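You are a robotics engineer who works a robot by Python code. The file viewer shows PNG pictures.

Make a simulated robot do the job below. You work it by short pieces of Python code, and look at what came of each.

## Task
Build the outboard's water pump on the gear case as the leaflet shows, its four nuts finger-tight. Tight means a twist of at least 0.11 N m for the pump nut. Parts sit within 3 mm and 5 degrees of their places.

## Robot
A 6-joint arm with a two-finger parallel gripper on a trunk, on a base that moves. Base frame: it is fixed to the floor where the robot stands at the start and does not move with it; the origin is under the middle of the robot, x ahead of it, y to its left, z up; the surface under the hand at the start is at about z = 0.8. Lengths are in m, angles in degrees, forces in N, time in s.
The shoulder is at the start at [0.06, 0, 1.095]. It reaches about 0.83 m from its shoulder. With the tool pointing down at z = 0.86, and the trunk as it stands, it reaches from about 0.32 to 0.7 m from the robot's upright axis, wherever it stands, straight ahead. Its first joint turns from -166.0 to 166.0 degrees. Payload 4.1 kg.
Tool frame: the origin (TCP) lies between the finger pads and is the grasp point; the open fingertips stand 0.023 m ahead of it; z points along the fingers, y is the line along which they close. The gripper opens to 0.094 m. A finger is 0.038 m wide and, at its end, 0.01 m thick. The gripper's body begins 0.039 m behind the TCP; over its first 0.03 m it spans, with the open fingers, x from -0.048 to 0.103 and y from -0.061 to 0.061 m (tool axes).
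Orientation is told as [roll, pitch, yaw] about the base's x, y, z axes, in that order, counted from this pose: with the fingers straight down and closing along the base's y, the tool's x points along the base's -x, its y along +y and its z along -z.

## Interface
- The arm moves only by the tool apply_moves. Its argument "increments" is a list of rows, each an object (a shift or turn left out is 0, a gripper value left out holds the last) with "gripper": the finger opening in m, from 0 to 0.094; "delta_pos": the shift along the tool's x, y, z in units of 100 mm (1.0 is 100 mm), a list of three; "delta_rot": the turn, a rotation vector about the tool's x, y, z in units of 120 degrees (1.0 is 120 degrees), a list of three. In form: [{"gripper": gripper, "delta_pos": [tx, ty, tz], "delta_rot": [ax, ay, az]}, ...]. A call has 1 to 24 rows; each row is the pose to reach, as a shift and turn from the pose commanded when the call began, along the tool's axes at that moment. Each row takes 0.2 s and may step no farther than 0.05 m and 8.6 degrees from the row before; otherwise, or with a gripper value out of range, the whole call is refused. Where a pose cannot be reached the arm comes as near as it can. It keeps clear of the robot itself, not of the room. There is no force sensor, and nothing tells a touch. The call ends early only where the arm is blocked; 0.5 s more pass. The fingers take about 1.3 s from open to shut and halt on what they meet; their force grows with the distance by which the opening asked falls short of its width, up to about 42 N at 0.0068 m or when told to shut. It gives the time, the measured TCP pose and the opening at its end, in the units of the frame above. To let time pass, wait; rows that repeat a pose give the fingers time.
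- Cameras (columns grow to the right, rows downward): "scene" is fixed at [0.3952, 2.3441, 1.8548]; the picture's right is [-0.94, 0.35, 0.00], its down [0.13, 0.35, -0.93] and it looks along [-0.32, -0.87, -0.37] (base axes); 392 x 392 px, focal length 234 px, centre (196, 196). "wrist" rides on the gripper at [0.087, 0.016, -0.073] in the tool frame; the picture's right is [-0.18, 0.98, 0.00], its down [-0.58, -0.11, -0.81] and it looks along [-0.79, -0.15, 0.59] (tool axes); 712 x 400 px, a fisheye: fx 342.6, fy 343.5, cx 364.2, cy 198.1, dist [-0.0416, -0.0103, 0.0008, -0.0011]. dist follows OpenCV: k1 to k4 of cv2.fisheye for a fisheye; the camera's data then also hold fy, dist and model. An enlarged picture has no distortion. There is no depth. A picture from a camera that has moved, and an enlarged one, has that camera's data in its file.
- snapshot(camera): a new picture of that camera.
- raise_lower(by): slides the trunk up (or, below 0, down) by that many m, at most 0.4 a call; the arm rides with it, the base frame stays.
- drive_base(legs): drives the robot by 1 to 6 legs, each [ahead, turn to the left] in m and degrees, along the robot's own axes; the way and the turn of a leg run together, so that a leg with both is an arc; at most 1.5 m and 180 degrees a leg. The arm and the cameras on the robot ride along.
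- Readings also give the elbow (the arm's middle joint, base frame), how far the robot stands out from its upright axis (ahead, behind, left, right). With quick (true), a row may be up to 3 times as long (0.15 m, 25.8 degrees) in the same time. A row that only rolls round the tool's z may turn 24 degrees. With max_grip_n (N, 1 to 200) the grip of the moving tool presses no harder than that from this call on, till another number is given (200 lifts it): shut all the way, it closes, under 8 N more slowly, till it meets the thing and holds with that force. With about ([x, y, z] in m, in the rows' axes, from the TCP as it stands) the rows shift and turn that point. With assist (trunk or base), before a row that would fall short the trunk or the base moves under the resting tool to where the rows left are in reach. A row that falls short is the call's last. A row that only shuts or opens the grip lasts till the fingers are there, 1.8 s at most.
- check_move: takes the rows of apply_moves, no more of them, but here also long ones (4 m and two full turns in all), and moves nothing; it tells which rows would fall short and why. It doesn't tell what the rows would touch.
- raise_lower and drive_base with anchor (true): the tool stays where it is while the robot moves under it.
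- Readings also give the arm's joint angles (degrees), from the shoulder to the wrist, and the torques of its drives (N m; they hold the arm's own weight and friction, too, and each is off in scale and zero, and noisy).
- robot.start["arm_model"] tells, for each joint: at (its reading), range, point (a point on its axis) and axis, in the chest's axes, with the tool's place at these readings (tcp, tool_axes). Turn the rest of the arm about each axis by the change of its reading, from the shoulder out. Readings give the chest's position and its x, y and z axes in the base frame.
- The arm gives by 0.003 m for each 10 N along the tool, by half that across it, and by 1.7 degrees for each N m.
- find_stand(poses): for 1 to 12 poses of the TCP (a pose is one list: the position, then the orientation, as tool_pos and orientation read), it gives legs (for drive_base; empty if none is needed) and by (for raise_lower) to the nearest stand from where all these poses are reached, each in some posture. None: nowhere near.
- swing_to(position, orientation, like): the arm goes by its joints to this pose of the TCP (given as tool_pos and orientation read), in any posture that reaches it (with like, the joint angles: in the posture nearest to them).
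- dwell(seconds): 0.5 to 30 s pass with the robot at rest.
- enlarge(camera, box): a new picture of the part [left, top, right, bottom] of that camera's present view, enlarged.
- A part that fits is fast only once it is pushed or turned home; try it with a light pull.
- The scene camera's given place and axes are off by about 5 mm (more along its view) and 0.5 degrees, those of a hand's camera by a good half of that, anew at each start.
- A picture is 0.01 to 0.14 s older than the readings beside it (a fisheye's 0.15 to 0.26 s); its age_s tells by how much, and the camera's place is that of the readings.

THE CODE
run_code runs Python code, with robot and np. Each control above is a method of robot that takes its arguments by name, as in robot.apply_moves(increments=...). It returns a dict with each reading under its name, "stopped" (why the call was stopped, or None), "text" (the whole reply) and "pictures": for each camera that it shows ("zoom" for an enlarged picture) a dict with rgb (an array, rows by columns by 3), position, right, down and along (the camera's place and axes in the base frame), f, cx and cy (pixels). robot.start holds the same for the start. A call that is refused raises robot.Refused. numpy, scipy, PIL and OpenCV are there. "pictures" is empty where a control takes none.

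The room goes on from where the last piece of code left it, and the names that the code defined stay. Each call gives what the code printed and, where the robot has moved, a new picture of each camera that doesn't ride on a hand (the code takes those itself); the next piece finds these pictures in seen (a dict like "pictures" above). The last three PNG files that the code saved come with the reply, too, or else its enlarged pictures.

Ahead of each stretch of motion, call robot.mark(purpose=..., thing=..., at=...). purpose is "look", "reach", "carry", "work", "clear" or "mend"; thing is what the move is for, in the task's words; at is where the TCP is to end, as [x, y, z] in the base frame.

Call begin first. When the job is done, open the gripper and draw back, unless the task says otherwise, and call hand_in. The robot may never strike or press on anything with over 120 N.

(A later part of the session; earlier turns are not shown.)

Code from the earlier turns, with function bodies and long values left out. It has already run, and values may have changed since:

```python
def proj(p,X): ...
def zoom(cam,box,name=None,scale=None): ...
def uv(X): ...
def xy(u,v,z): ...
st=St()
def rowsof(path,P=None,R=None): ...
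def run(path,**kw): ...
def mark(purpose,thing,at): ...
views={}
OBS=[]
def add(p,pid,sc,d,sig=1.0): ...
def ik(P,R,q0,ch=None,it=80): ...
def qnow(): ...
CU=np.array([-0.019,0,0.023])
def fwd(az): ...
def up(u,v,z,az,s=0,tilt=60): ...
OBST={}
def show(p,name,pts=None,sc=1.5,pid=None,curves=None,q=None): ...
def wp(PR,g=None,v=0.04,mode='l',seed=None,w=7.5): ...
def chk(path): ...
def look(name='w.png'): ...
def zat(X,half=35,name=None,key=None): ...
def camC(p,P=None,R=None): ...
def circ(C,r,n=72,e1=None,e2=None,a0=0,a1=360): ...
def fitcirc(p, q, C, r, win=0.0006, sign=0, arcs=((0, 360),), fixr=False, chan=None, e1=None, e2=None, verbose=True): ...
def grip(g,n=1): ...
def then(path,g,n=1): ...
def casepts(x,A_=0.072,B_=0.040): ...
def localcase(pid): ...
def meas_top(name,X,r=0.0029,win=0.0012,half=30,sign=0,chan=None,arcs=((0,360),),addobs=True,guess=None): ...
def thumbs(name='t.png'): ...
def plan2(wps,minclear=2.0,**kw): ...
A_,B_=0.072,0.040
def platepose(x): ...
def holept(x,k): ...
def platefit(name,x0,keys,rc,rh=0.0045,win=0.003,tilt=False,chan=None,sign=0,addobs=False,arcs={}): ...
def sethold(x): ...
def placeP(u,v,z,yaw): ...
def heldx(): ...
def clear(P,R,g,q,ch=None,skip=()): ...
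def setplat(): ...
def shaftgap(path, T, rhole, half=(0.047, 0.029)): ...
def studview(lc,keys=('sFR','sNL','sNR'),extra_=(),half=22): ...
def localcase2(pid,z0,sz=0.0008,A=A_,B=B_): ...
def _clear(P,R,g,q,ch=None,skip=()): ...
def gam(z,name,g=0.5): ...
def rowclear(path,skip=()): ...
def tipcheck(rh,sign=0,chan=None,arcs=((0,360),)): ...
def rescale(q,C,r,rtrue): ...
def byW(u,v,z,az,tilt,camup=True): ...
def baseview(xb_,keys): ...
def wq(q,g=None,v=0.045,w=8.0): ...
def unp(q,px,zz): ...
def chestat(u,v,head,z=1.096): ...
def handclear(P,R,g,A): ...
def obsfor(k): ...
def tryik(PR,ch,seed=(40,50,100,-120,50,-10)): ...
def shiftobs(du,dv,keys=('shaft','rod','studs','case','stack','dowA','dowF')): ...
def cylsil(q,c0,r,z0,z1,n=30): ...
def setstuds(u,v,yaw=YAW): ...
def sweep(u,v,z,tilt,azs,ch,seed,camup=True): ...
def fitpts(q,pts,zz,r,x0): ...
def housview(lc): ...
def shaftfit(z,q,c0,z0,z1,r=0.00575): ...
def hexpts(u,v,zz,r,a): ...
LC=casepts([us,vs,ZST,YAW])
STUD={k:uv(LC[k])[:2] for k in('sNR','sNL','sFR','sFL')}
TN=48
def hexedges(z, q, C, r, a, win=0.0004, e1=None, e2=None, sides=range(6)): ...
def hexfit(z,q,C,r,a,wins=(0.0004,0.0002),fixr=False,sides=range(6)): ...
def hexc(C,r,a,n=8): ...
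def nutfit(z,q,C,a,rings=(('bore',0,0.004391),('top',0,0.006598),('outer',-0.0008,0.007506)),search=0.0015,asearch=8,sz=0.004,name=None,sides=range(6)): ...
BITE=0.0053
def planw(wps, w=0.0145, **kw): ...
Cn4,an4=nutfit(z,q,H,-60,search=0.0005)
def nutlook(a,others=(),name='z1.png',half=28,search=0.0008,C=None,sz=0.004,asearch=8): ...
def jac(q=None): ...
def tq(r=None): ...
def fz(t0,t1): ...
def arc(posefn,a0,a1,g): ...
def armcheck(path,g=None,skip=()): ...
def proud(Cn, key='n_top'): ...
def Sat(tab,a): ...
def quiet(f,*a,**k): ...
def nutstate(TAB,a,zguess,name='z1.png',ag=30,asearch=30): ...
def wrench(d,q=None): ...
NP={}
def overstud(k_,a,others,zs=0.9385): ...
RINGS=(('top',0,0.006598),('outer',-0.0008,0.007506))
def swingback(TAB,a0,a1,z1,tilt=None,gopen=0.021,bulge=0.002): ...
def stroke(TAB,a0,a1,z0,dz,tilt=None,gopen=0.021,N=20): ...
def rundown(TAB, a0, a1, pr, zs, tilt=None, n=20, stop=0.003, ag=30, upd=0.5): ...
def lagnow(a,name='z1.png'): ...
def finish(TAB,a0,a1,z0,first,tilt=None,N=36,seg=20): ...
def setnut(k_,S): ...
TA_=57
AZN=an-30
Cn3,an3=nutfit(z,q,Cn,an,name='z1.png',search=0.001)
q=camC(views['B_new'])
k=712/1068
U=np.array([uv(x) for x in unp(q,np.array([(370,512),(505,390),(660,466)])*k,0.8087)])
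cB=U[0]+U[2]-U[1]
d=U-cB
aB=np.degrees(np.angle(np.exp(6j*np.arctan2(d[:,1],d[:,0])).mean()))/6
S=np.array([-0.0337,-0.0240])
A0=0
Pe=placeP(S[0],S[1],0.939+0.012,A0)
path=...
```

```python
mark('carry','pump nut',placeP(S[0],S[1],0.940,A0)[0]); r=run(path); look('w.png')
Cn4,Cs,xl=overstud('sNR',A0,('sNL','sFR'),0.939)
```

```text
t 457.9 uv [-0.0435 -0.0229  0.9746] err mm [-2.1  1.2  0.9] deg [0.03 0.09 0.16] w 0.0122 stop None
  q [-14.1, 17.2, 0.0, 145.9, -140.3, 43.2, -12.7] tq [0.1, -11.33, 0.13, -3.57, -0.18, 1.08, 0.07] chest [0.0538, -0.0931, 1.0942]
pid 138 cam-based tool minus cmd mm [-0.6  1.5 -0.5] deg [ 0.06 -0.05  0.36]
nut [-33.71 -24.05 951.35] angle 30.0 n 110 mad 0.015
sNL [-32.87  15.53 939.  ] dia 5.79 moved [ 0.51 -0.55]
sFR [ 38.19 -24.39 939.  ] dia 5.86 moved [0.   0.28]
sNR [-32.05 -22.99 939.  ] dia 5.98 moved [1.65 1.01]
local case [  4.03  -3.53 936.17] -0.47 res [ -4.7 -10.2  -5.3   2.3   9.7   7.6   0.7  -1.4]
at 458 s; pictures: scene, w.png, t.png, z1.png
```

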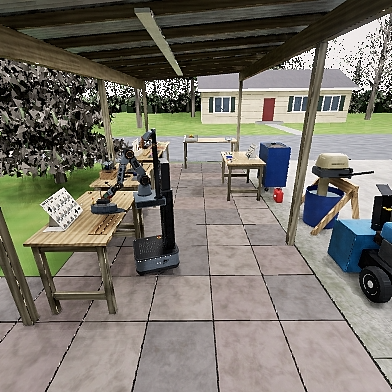

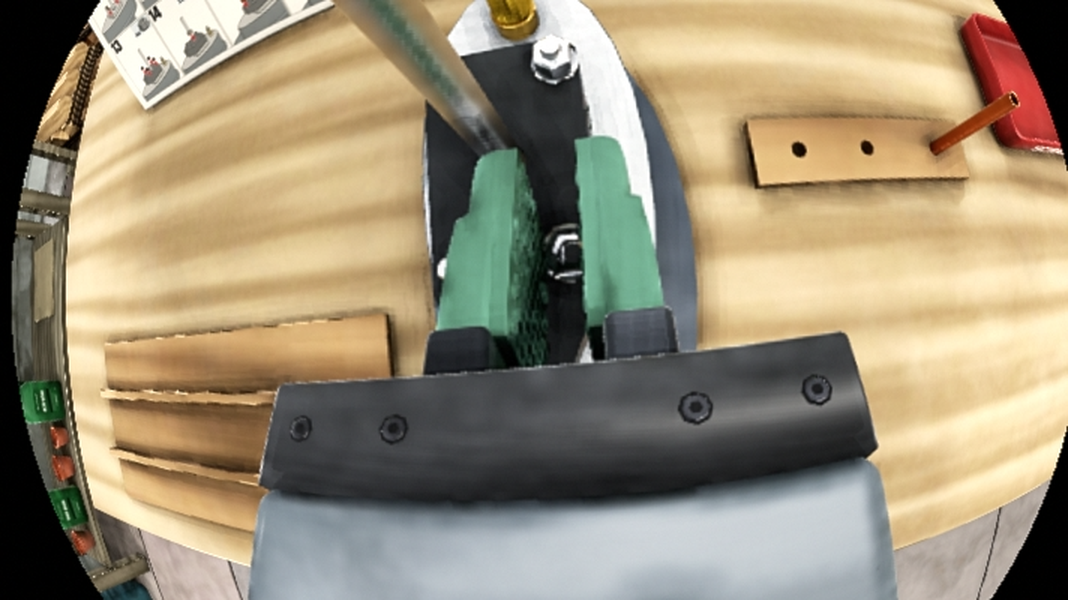

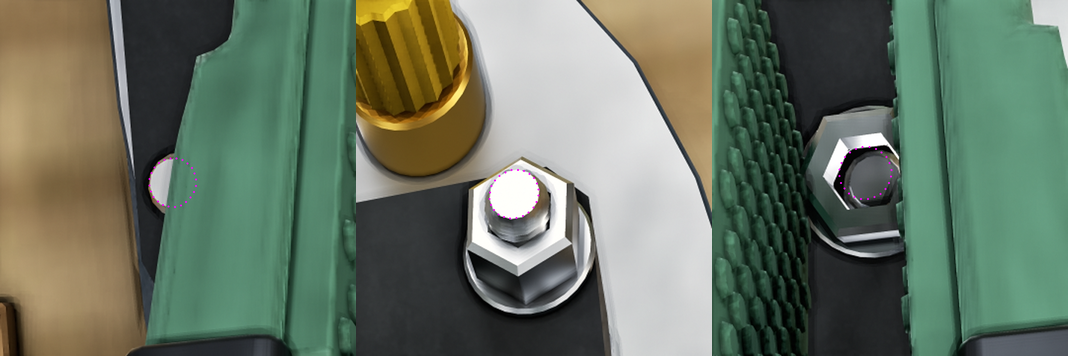

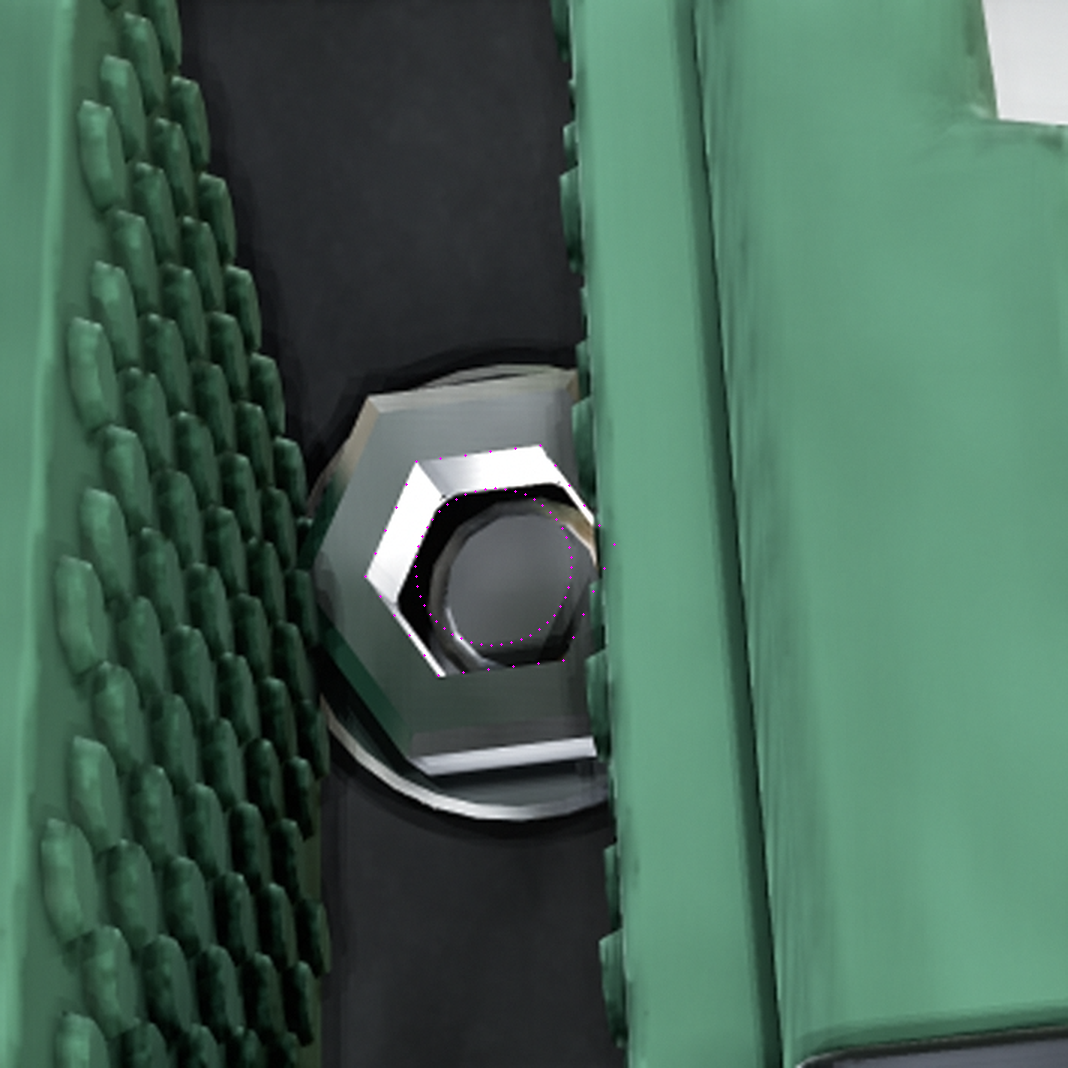

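```python
import inspect
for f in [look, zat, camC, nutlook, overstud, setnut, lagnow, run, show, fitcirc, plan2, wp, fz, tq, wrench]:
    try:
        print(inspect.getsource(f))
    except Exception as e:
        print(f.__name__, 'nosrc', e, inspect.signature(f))
print(st.pid, [ (o[0],o[1]) if not isinstance(o,dict) else (o.get('pid'),o.get('name')) for o in OBS[-8:]])
print(OBS[-3:])
print(STUD, LC)
print((uv(Cn4)*1000).round(2), an4)
```

```text
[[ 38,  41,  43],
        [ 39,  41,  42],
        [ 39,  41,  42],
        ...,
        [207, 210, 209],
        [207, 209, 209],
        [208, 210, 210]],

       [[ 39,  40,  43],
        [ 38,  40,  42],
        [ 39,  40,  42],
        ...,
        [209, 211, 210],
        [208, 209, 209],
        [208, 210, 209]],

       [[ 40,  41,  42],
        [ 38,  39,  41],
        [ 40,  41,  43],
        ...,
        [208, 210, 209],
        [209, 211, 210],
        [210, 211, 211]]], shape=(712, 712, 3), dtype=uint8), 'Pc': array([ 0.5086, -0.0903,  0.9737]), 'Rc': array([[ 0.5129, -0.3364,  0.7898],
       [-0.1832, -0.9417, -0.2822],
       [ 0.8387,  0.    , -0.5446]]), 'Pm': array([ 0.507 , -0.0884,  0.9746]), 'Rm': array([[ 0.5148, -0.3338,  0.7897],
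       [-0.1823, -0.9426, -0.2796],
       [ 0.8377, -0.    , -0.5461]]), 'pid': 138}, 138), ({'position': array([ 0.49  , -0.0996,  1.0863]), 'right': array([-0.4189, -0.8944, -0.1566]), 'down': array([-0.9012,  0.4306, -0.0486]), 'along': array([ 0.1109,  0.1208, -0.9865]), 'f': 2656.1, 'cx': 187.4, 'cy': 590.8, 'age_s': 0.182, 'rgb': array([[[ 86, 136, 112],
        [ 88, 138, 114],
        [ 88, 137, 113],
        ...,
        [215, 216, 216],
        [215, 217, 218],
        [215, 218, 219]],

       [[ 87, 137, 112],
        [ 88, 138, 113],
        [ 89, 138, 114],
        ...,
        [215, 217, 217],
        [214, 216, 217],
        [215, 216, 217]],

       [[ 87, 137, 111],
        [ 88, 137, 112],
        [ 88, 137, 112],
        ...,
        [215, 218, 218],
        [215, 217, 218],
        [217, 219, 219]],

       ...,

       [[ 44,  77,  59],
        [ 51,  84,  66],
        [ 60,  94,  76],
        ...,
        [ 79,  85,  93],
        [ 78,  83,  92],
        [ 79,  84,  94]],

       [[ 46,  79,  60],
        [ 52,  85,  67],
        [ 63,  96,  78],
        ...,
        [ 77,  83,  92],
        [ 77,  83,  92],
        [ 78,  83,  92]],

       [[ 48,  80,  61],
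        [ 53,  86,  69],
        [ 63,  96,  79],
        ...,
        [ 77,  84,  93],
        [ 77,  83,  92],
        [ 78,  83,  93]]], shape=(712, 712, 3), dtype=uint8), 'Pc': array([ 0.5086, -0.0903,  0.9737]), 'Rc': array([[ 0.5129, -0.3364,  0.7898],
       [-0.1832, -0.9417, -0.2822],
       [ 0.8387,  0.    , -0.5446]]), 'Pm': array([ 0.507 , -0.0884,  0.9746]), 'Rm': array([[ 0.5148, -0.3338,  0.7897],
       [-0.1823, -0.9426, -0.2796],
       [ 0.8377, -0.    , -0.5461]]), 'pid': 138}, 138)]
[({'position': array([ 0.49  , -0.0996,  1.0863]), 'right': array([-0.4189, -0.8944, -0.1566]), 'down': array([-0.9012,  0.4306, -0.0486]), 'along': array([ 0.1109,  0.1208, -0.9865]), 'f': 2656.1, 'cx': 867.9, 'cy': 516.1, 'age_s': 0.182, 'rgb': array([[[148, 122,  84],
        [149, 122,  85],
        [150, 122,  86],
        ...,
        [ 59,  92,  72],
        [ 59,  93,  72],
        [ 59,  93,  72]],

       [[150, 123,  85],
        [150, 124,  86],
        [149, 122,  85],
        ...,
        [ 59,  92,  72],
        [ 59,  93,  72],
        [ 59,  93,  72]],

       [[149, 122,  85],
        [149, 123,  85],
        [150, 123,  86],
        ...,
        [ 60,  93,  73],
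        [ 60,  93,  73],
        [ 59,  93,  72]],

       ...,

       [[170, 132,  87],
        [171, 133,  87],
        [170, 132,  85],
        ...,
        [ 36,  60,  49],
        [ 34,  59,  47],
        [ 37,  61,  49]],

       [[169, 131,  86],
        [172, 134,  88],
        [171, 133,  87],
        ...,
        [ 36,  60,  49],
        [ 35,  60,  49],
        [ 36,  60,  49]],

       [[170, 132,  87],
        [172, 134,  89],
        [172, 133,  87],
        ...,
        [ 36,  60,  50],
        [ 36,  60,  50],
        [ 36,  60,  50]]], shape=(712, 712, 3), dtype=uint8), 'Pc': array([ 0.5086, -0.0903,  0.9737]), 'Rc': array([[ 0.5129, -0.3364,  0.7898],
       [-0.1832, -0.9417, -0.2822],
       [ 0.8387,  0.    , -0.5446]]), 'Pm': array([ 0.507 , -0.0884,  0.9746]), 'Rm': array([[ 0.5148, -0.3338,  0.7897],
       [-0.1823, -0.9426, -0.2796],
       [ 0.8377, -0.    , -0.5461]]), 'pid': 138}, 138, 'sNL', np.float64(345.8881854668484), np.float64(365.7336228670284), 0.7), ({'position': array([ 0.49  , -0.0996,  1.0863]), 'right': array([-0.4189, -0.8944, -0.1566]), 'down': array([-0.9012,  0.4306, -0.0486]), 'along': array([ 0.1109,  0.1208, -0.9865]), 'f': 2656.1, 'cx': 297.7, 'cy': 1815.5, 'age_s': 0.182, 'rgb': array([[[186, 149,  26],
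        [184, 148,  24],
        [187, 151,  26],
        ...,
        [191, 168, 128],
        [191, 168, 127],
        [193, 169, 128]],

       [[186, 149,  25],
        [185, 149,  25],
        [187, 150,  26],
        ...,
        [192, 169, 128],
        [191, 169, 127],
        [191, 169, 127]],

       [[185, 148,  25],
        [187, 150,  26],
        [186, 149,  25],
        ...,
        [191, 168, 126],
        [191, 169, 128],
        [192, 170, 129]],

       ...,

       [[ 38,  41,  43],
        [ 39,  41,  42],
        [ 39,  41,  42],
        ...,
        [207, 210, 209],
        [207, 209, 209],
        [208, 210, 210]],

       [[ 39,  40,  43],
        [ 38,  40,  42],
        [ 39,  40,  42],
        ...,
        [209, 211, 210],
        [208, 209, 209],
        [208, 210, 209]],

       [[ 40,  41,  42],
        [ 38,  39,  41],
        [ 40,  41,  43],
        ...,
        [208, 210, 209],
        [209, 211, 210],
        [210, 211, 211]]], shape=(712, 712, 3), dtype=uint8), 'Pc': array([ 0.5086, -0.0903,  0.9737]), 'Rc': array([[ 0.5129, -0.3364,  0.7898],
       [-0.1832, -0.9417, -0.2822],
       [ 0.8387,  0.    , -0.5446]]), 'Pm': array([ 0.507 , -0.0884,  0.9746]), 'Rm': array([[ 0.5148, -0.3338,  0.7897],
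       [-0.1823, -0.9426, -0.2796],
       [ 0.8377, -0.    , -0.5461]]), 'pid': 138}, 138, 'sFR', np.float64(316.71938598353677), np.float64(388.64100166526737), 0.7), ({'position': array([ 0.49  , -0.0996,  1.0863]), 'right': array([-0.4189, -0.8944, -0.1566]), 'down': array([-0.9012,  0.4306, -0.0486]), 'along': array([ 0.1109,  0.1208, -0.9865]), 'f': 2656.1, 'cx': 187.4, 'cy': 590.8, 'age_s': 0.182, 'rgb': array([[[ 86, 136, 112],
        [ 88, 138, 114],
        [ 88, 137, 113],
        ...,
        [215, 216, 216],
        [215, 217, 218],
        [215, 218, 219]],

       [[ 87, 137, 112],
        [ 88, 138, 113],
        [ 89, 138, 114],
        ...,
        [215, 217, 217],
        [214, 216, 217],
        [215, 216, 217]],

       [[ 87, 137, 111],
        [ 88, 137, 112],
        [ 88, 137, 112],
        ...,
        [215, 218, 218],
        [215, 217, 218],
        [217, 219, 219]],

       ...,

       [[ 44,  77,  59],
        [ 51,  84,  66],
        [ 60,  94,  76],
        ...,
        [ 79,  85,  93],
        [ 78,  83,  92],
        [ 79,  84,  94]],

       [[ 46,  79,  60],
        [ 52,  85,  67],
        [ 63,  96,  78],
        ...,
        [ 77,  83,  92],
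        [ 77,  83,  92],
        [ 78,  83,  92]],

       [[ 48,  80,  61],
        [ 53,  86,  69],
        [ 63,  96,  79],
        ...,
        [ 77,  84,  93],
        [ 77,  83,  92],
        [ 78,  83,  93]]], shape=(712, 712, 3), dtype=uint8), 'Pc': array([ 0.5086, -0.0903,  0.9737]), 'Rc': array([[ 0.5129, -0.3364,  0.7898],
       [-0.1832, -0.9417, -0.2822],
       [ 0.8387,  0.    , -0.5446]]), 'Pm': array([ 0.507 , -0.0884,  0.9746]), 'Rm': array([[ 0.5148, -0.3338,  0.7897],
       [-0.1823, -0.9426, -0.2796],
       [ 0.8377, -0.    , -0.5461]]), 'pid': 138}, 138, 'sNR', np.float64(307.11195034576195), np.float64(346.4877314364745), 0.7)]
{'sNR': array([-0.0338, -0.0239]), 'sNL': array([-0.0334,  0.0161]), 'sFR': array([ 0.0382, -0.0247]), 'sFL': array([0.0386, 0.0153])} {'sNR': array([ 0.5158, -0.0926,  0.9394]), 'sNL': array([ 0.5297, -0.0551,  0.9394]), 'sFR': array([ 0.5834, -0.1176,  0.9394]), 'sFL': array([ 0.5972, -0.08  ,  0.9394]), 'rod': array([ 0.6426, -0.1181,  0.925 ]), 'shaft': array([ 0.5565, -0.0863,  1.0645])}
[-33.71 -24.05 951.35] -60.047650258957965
at 458 s; pictures: none, as the robot has not moved
```

```python
OBS[:]=[o for o in OBS if not (o[1]==138 and o[2]=='sNR')]
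z=views['n_top']; q=camC(z)
show(z,'a.png',q=q,curves=[circ(xy(-0.0330,-0.0243,0.939),0.00293,36)])
```

```text
at 458 s; pictures: a.png
```

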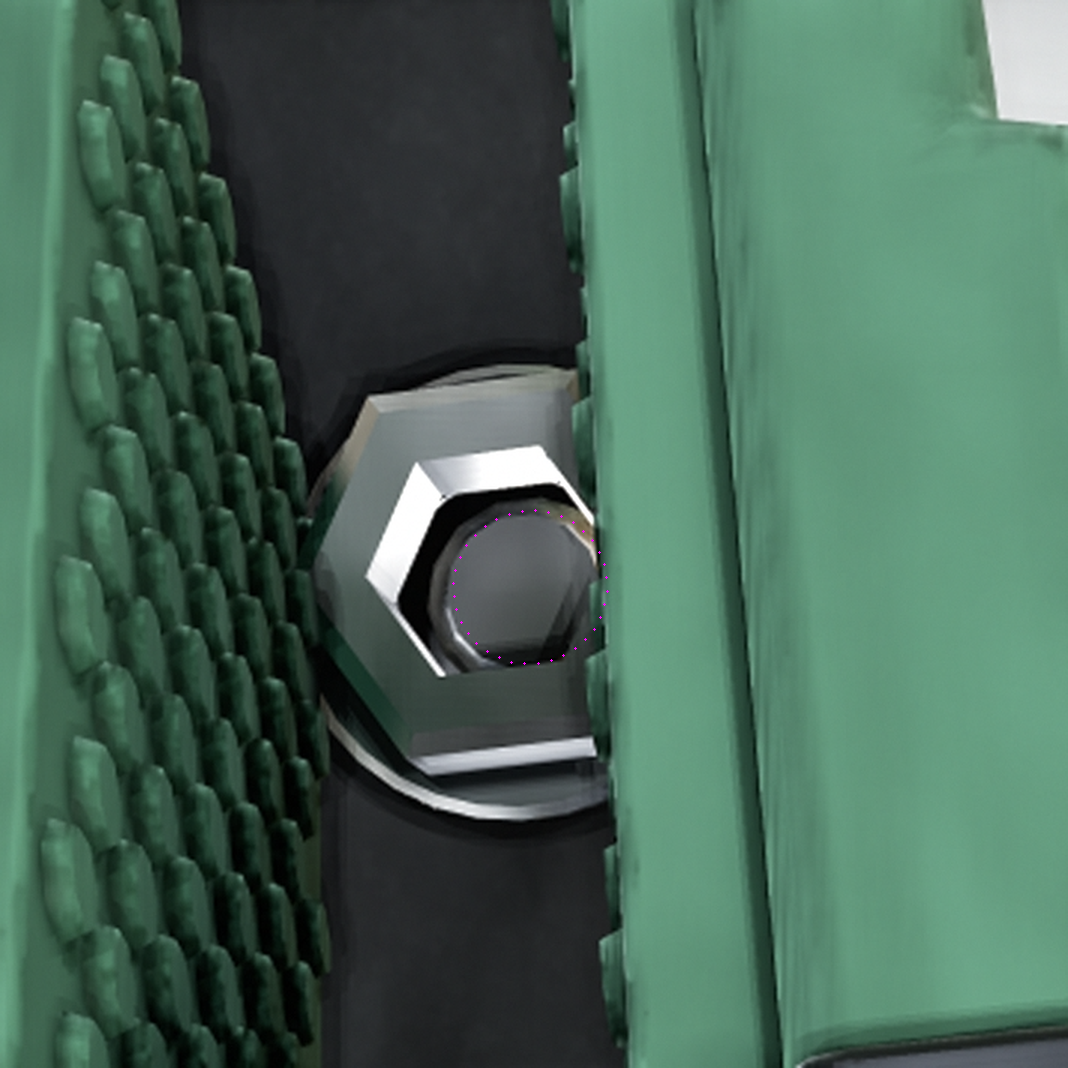

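```python
k=712/1068
pts=[(447,585),(452,555),(468,530),(492,514),(525,509),(555,516),(580,534),(452,615),(470,642),(492,655)]
for zz in (0.939,0.9375): print(zz, fitpts(q,pts,zz,0.00293,[-0.033,-0.024]))
C_,r_=fitcirc(z,q,xy(-0.0330,-0.0241,0.939),0.00293,win=0.00025,arcs=((-30,150),),fixr=True)
show(z,'a.png',q=q,curves=[circ(C_,0.00293,36)])
```

```text
0.939 (array([-32.86, -24.  ]), np.float64(0.05))
0.9375 (array([-32.62, -23.84]), np.float64(0.05))
circle [-33.14 -24.05 939.  ] dia 5.86 n 55 mad mm 0.021
at 458 s; pictures: a.png
```

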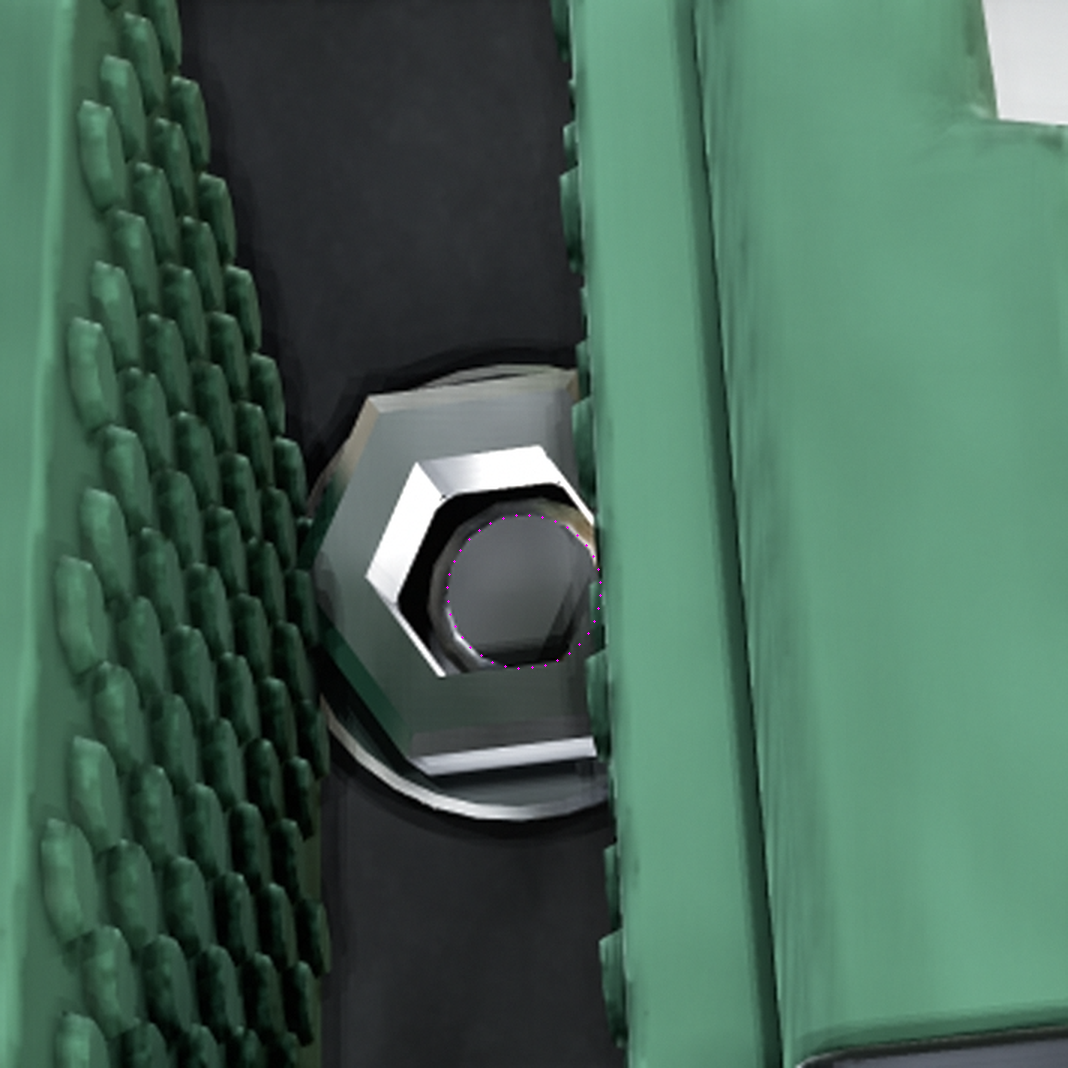

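```python
add(z,138,1,{'sNR':proj(q,C_)},0.7)
xl=localcase2(138,0.9385,0.002)
print({k_:(uv(v_)*1000).round(2) for k_,v_ in casepts(xl,A_,B_).items() if k_ in ('sNR','sNL','sFR','sFL')})
print(st.last['tool_pos'],st.P, uv(st.P+st.R@CU), uv(st.P+st.R@st.hold))
```

```text
local case [  3.22  -4.1  937.49] -0.31 res [-0.4  0.4  0.6  0.1 -0.2 -0.5  1.5 -0.5]
{'sNR': array([-32.89, -23.91, 937.49]), 'sNL': array([-32.67,  16.09, 937.49]), 'sFR': array([ 39.11, -24.3 , 937.49]), 'sFL': array([ 39.33,  15.7 , 937.49])}
[0.507, -0.0884, 0.9746] [ 0.5086 -0.0903  0.9737] [-0.0325 -0.0241  0.9453] [-0.0337 -0.024   0.951 ]
at 458 s; pictures: none, as the robot has not moved
```

```python
sethold(np.r_[uv(Cn4),A0,0,0]); st.boxskip=('sNR','hous')
S=np.array([-0.0329,-0.0239]); t0=tq()
path=planw([wp(placeP(S[0],S[1],0.9490,A0),v=0.003),wp(placeP(S[0],S[1],0.9390,A0),v=0.003)],w=0.013,skip=('sNR',))
mark('carry','pump nut',path[-1][0]); r=run(path,max_grip_n=20)
print('fz',fz(t0,tq()))
quiet(look,'w.png'); H=st.P+st.R@st.hold; z=zat(H,28,key='n_top'); q=camC(z)
Cn,an=nutfit(z,q,H,A0+30,rings=RINGS,search=0.0008,sz=0.001,name='z1.png'); pr=proud(Cn)
print('nut in hand shift',((st.R.T@(Cn-st.P)-st.hold)*1000).round(2))
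```

```text
6 rows; end q [ -14.   20.  145. -142.   45.  -11.] range [ -14.   18.  145. -142.   43.  -13.] [ -14.   20.  146. -140.   45.  -11.]
  clear [('tip', 'hous', 6.3, 5), ('tip', 'shaft', 7.8, 2), ('finger', 'hous', 18.2, 5), ('part', 'shaft', 23.7, 2), ('finger', 'shaft', 26.0, 1)]
t 459.3 uv [-0.0427 -0.0224  0.9626] err mm [-2.   1.6  1.2] deg [ 0.05 -0.02  0.24] w 0.0122 stop None
  q [-14.0, 20.1, 0.0, 145.4, -141.8, 45.0, -10.6] tq [-0.25, -8.8, 0.14, -2.83, -0.08, 0.4, 0.04] chest [0.0534, -0.092, 1.0961]
fz 4.5349363698265455
nut [-32.8 -23.8 938.4] angle 30.0 n 66 mad 0.011
stud proud -1.27 side -0.01 dia 5.88
nut in hand shift [-0.45 -0.1   0.41]
at 459 s; pictures: scene, w.png, z1.png
```

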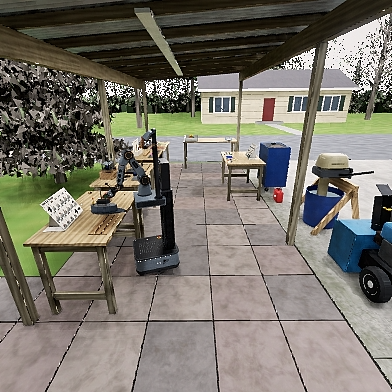

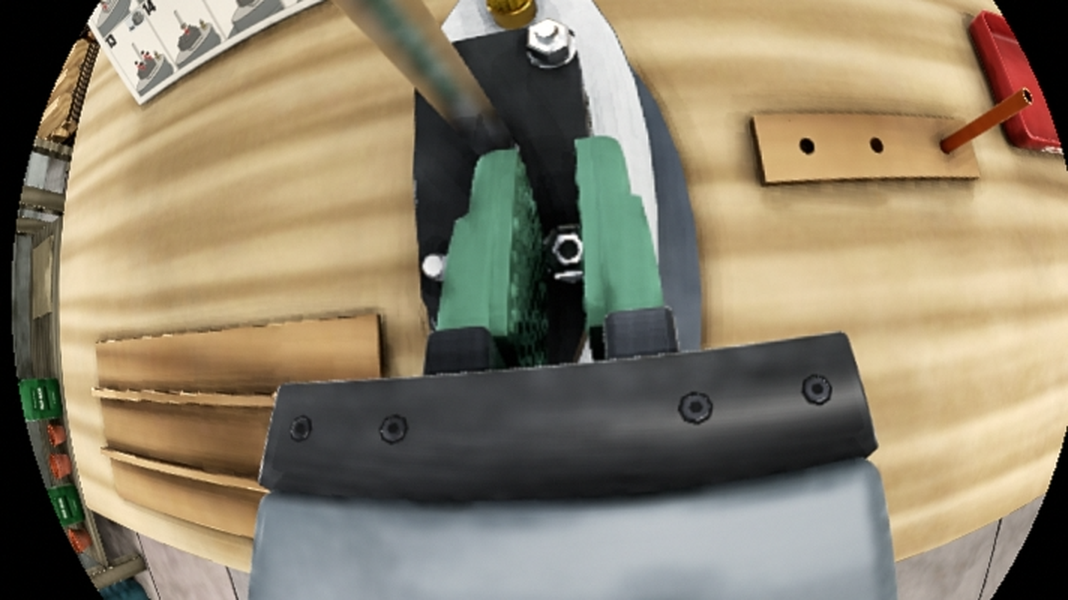

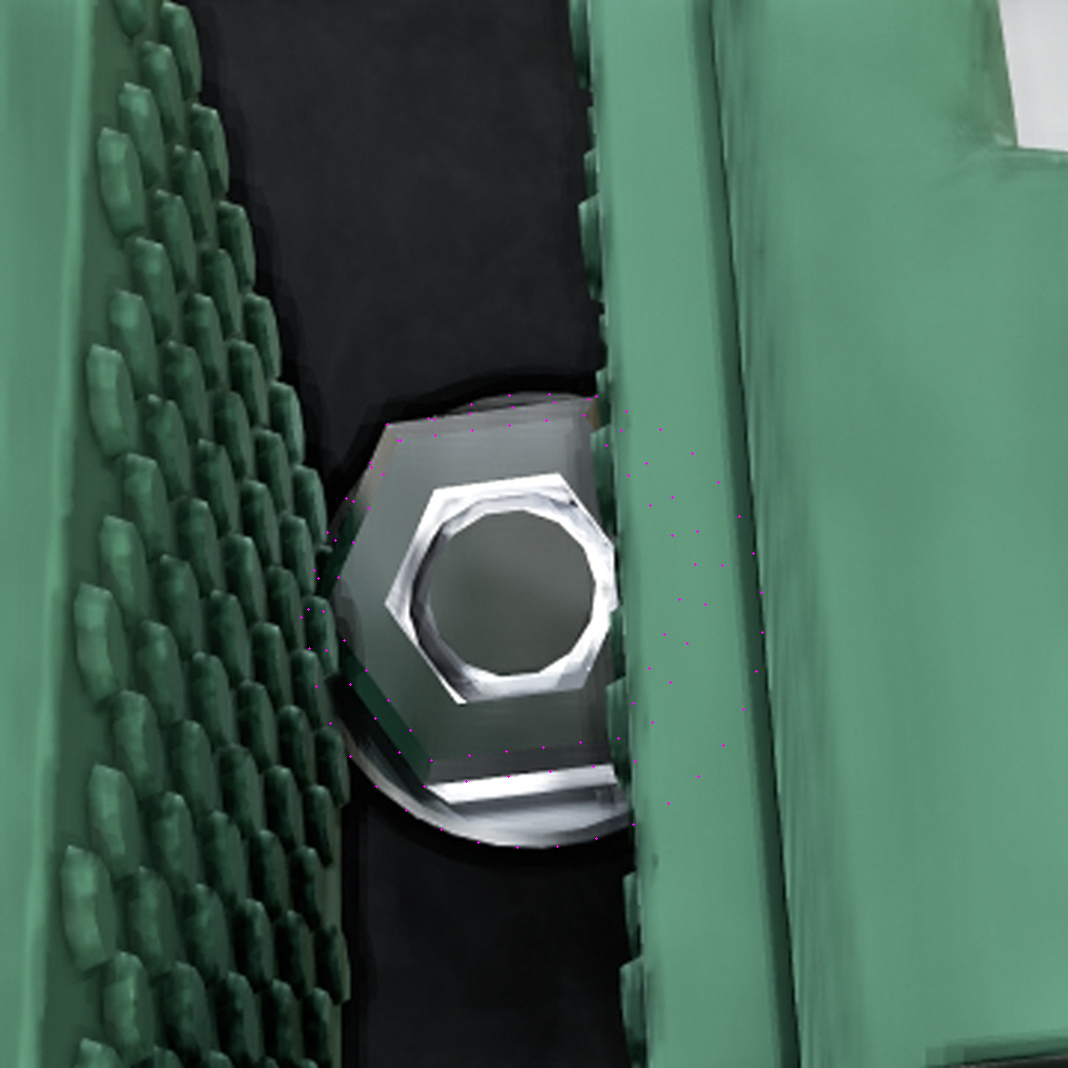

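```python
print(OBST.keys())
print(OBST['shaft'][:2],OBST['shaft'][-2:], [uv(np.array(o[:3])) for o in OBST['shaft'][:1]])
for a1 in (-80,-85,-90):
    path=arc(lambda a,t:placeP(S[0],S[1],0.9390-0.0005*t,a),0,a1,0.009)
    armcheck(path,0.013,('sNR',)); armcheck(path,0.021,('sNR',))
```

```text
dict_keys(['shaft', 'rod', 'case', 'tube', 'tray', 'holder', 'leaflet', 'rails', 'orange', 'white', 'nutB', 'nutold', 'robot', 'stack', 'sNR', 'sNL', 'sFR', 'sFL', 'hous'])
[(np.float64(0.5565191737842435), np.float64(-0.08634465332712914), np.float64(0.873), 0.006), (np.float64(0.5565191737842435), np.float64(-0.08634465332712914), np.float64(0.8770760869565217), 0.006)] [(np.float64(0.5565191737842435), np.float64(-0.08634465332712914), np.float64(1.0564239130434783), 0.006), (np.float64(0.5565191737842435), np.float64(-0.08634465332712914), np.float64(1.0605), 0.006)] [array([ 0.0024, -0.0043,  0.873 ])]
rows 11 ik 0.01 least gap (5.7, 'tip', 'hous') end q [-22.  40. 104. -48.  79. -31.]
rows 11 ik 0.01 least gap (4.7, 'tip', 'shaft') end q [-22.  40. 104. -48.  79. -31.]
rows 11 ik 0.01 least gap (3.8, 'body', 'shaft') end q [-21.  42. 101. -45.  81. -31.]
rows 11 ik 0.01 least gap (3.8, 'body', 'shaft') end q [-21.  42. 101. -45.  81. -31.]
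rows 12 ik 0.01 least gap (0.7, 'body', 'shaft') end q [-20.  43.  98. -42.  84. -30.]
rows 12 ik 0.01 least gap (0.7, 'body', 'shaft') end q [-20.  43.  98. -42.  84. -30.]
at 459 s; pictures: none, as the robot has not moved
```

```python
for tl in (50,54,57,60,63,66):
    out=[]
    for a in (30,20,10,5,0,-60,-80,-85,-90,-100,-110,-120):
        P,R=up(S[0],S[1],0.9340-BITE,a,-0.0007,tl); 
        q_=qnow()
        for aa in np.linspace(0,a,8): 
            P,R=up(S[0],S[1],0.9340-BITE,aa,-0.0007,tl); q_,e=ik(P,R,q_)
        c_=[x for x in _clear(P,R,0.021,q_,None,('sNR',)) if x[2]!='hous'][0]; h_=[x for x in _clear(P,R,0.021,q_,None,('sNR',)) if x[2]=='hous'][0]
        out.append(f'{a}:{c_[0]}{c_[1][0]}{c_[2][:2]}/{h_[0]}'+(f' MISS{e*1000:.0f}' if e>5e-4 else ''))
    print(tl,out)
```

```text
50 ['30:25.6csh/2.0 MISS144', '20:26.6csh/2.1 MISS62', '10:27.9csh/2.0', '5:28.6csh/2.1', '0:29.5csh/2.0', '-60:10.7fsh/2.0', '-80:-1.3bsh/2.0', '-85:-4.5bsh/2.1', '-90:-6.8bsh/2.0', '-100:-10.5bsh/2.1', '-110:-13.8bsh/2.0', '-120:-16.5bsh/2.0']
54 ['30:35.1csh/2.0 MISS148', '20:35.8csh/2.1 MISS65', '10:36.4csh/2.0', '5:36.7csh/2.1', '0:37.0csh/2.0', '-60:10.7fsh/2.0', '-80:4.0bsh/2.0', '-85:0.8bsh/2.1', '-90:-2.1bsh/2.0', '-100:-6.7bsh/2.1', '-110:-10.8bsh/2.0', '-120:-14.1bsh/2.0']
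57 ['30:42.3csh/2.0 MISS152', '20:42.8csh/2.1 MISS68', '10:43.1csh/2.0 MISS3', '5:43.2csh/2.1', '0:43.2csh/2.0', '-60:8.9fsN/2.0', '-80:7.6bsh/2.0', '-85:4.4bsh/2.1', '-90:1.2bsh/2.0', '-100:-4.4bsh/2.1', '-110:-8.6bsh/2.0', '-120:-11.2bsh/2.0']
60 ['30:49.5csh/2.0 MISS156', '20:49.8csh/2.1 MISS72', '10:49.9csh/2.0 MISS11', '5:49.7csh/2.1 MISS2', '0:49.6csh/2.0', '-60:7.1fsN/2.0', '-80:8.5fsh/2.0', '-85:6.3bsh/2.1', '-90:3.7bsh/2.0', '-100:-0.9bsh/2.1', '-110:-5.5bsh/2.0', '-120:-11.2bsh/2.0']
63 ['30:56.6csh/2.0 MISS160', '20:56.9csh/2.1 MISS75', '10:56.7csh/2.0 MISS17', '5:56.4csh/2.1 MISS8', '0:56.1csh/2.0', '-60:5.3fsN/2.0', '-80:8.1fsN/2.0', '-85:7.2fsh/2.1', '-90:5.0bsh/2.0', '-100:-0.5bsh/2.1', '-110:-5.5bsh/2.0', '-120:-11.2bsh/2.0']
66 ['30:63.7csh/2.0 MISS163', '20:63.9csh/2.1 MISS78', '10:63.6csh/2.0 MISS21', '5:63.2csh/2.1 MISS12', '0:62.7csh/2.0', '-60:3.4fsN/2.0', '-80:6.1fsN/2.0', '-85:7.2fsh/2.1', '-90:5.6fsh/2.0', '-100:0.2bsh/2.1', '-110:-5.5bsh/2.0', '-120:-9.7bsh/0.7']
at 459 s; pictures: none, as the robot has not moved
```

```python
path=arc(lambda a,t:placeP(S[0],S[1],0.9390-0.0005*t,a),0,-85,0.009)
mark('work','pump nut',path[-1][0]); r=run(path,max_grip_n=20)
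quiet(look,'w.png'); H=st.P+st.R@st.hold; z=zat(H,28,key='n_top'); q=camC(z)
Cn,an=nutfit(z,q,H,-85+30,rings=RINGS,search=0.0012,sz=0.001,name='z1.png'); pr=proud(Cn)
print('nut in hand shift',((st.R.T@(Cn-st.P)-st.hold)*1000).round(2))
```

```text
t 461.9 uv [-0.0362 -0.0143  0.9616] err mm [-2.6  1.9  0.7] deg [-0.22 -0.06  0.53] w 0.0122 stop None
  q [-21.3, 41.6, 0.0, 101.3, -45.1, 81.4, -30.6] tq [0.03, -15.57, 0.22, -4.22, -0.36, -0.1, 0.09] chest [0.0535, -0.0922, 1.096]
nut [-32.78 -24.13 938.01] angle -54.9 n 65 mad 0.009
stud proud -0.95 side -0.0 dia 5.87
nut in hand shift [-0.27 -0.1   0.47]
at 462 s; pictures: scene, w.png, z1.png
```

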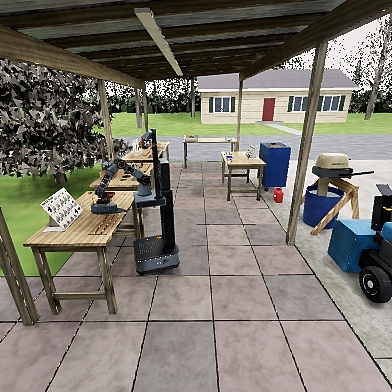

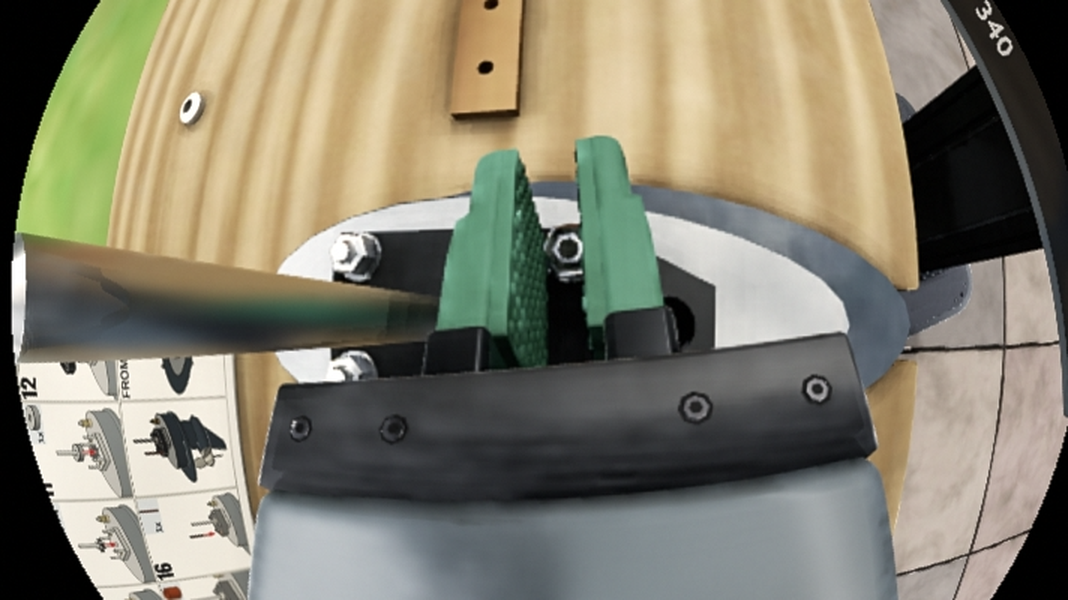

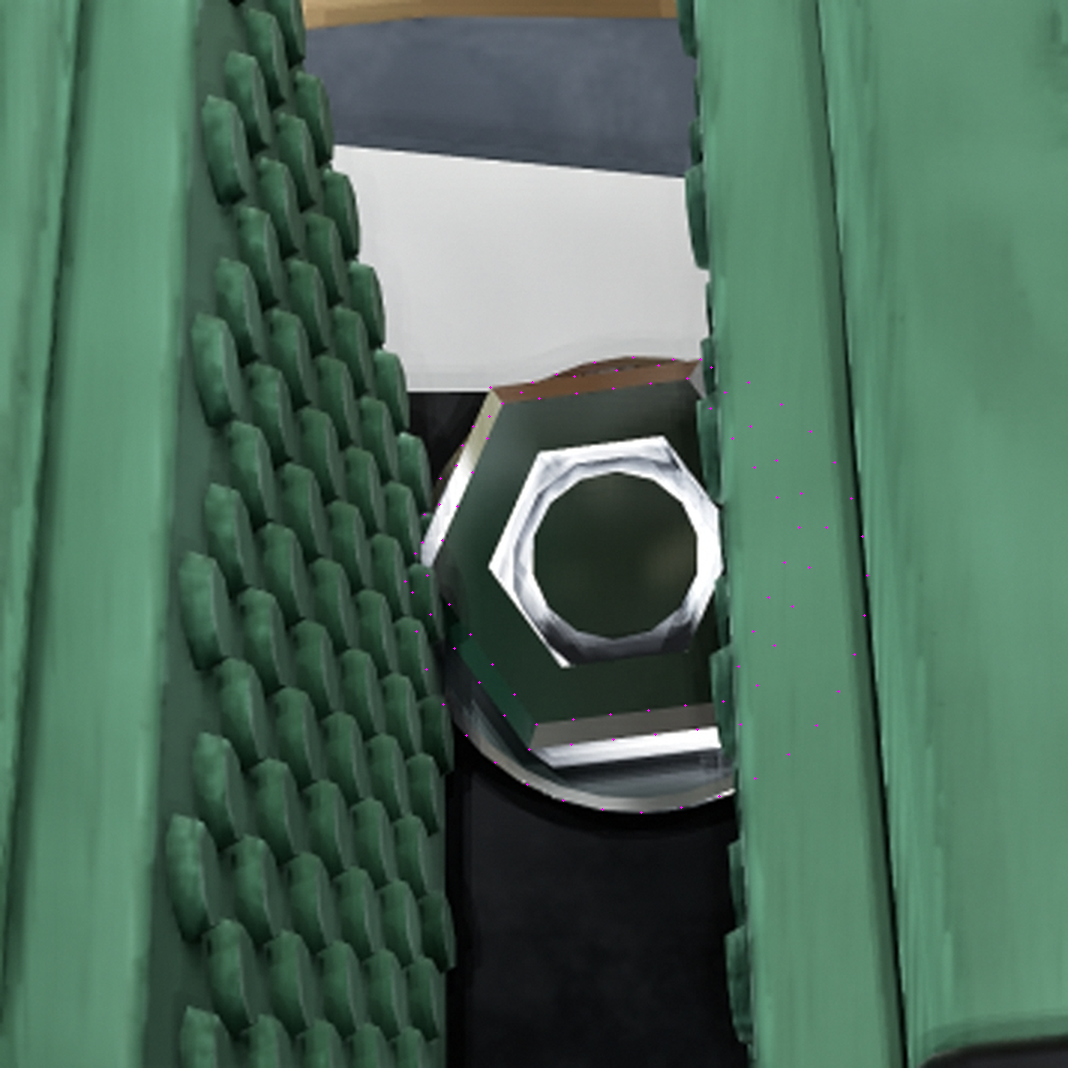

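```python
st.s=-0.0007
def stroke(TAB,a0,a1,z0,dz,tilt=None,gopen=0.021,N=20):
    tilt=tilt or TN
    path=[(st.P,st.R,0.009)]+arc(lambda a,t:up(*Sat(TAB,a),z0-BITE-dz*t,a,st.s,tilt),a0,a1,0.009)
    mark('work','pump nut',path[-1][0]); return run(then(path,gopen),max_grip_n=N)
def swingback(TAB,a0,a1,z1,tilt=None,gopen=0.021,bulge=0.002):
    tilt=tilt or TN; zc=(st.P+st.R@CU)[2]
    path=arc(lambda a,t:up(*Sat(TAB,a),zc+(z1-BITE-zc)*min(1,3*t),a,st.s+bulge*min(1,4*t,4*(1-t)),tilt),a0,a1,gopen)
    mark('work','pump nut',path[-1][0]); return run(path)
def finish(TAB,a0,a1,z0,first,tilt=None,N=36,seg=20):
    tilt=tilt or TN; a=a0; pre=[(st.P,st.R,0.004)]; st.tqs=[]
    while a>a1+1e-6:
        b=max(a1,a-(first if a==a0 else seg))
        if b-a1<8: b=a1
        path=pre+arc(lambda x,t:up(*Sat(TAB,x),z0-BITE-(a0-x)/360*0.0011,x,st.s,tilt),a,b,0.004); pre=[]
        mark('work','pump nut',path[-1][0]); quiet(run,path,max_grip_n=N); a=b; lag=lagnow(a); st.tqs.append(tq())
        print('t',st.last['time'],'heading',a,'lag',lag,'w',st.last['gripper_width'],'tq',tq())
        if lag>=9 or lag<-4 or st.last['gripper_width']>0.0132: return a,lag,True
    return a,lag,False
import builtins
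for nm in ('stroke','swingback','finish'): pass
TAB={5:(-0.0328,-0.0238),-85:(-0.0328,-0.0241)}
mark('work','pump nut',st.P); r=run(grip(0.021)); st.box=None
Cn,rel,pr=nutstate(TAB,-85,0.9380,ag=30,asearch=10)
path=arc(lambda a,t:up(*Sat(TAB,a),0.9380-BITE,a,st.s+0.002*min(1,4*t,4*(1-t)),TA_),-85,5,0.021); armcheck(path,0.021,('sNR',))
```

```text
t 462.6 uv [-0.0347 -0.0156  0.9612] err mm [-1.   0.6  0.3] deg [ 0.17 -0.16  0.33] w 0.0214 stop None
  q [-21.1, 41.7, 0.0, 101.3, -45.0, 80.9, -30.5] tq [-0.5, -17.92, -0.04, -4.18, -0.52, 0.8, 0.03] chest [0.0539, -0.0921, 1.0958]
t 462.6 heading -85 nut [-34.  -23.1 937. ] rel angle 30.1 proud 5.80 w 0.0214
rows 12 ik 0.01 least gap (6.0, 'tip', 'hous') end q [ -11.   20.  147. -151.   45.   -8.]
at 463 s; pictures: scene, w.png, z1.png
```

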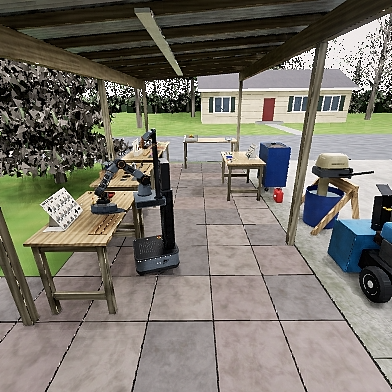

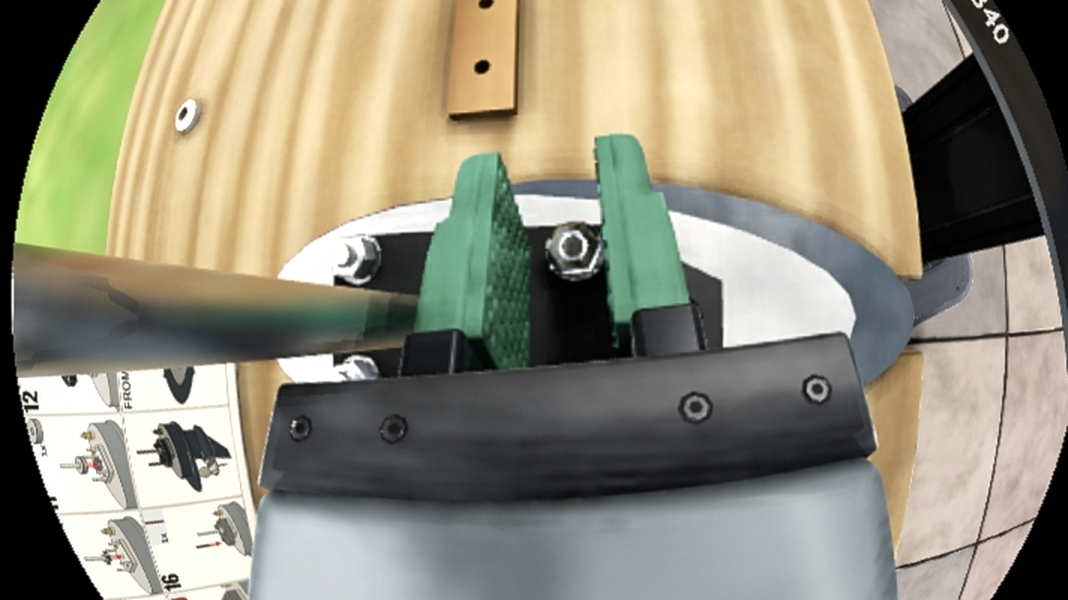

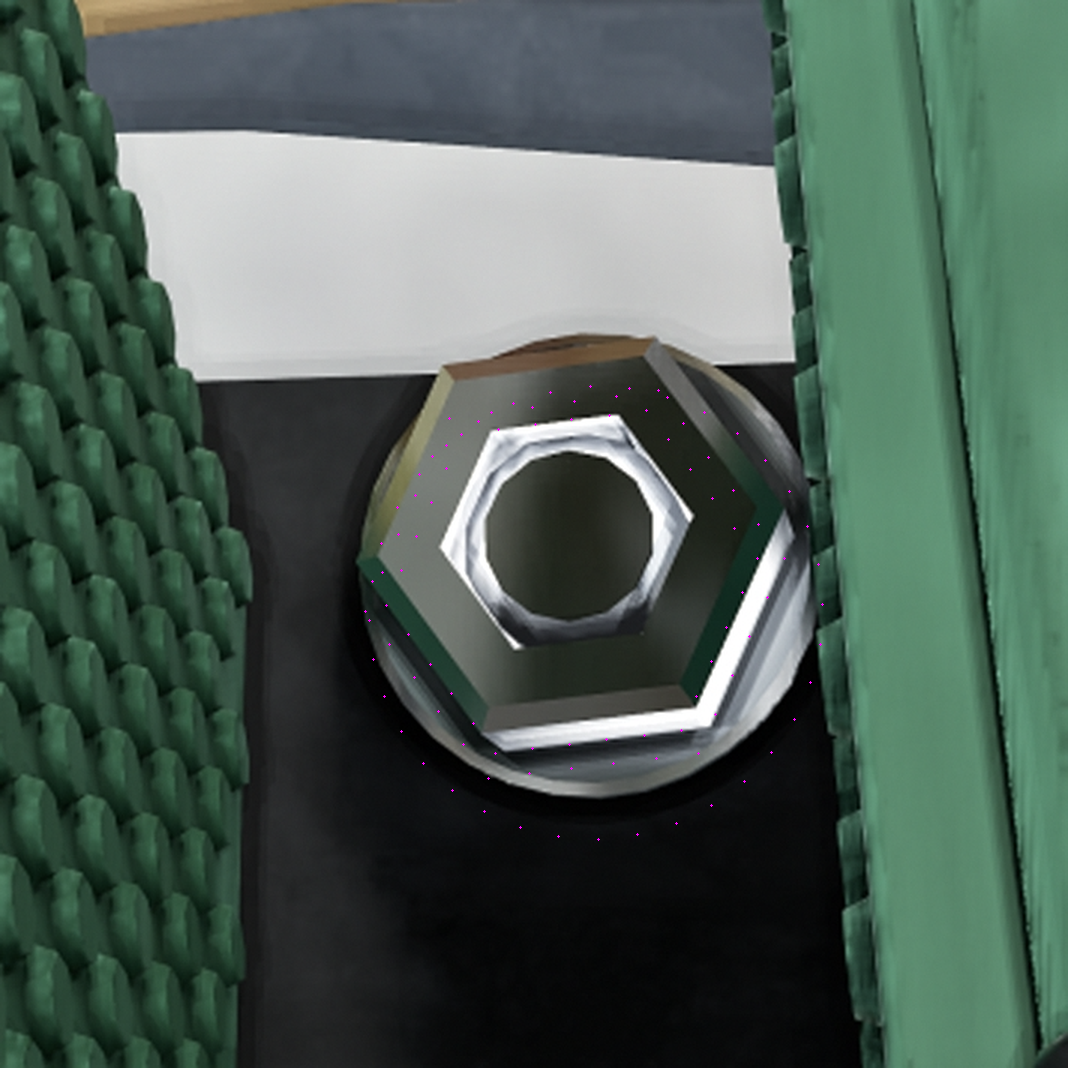

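```python
print(RINGS)
z=views['n_top']; q=camC(z)
R3=(('bore',0,0.004391),)+tuple(RINGS)
for rg in (R3,RINGS):
    Cn,an=nutfit(z,q,xy(-0.0340,-0.0247,0.9380),-55,rings=rg,search=0.0012,sz=0.002,asearch=8,name='z1.png'); pr=proud(Cn)
Cn,an=nutfit(z,q,xy(-0.0328,-0.0241,0.9380),-55,rings=R3,search=0.0018,sz=0.002,asearch=10,name='z2.png'); pr=proud(Cn)
```

```text
(('top', 0, 0.006598), ('outer', -0.0008, 0.007506))
nut [-34.2  -24.37 940.41] angle -55.0 n 148 mad 0.01
stud proud -1.0 side 0.0 dia 5.87
nut [-34.19 -24.38 940.33] angle -55.0 n 102 mad 0.008
stud proud -0.99 side -0.0 dia 5.88
nut [-34.2  -24.37 940.41] angle -55.0 n 148 mad 0.01
stud proud -1.0 side 0.0 dia 5.87
at 463 s; pictures: z1.png, z2.png
```

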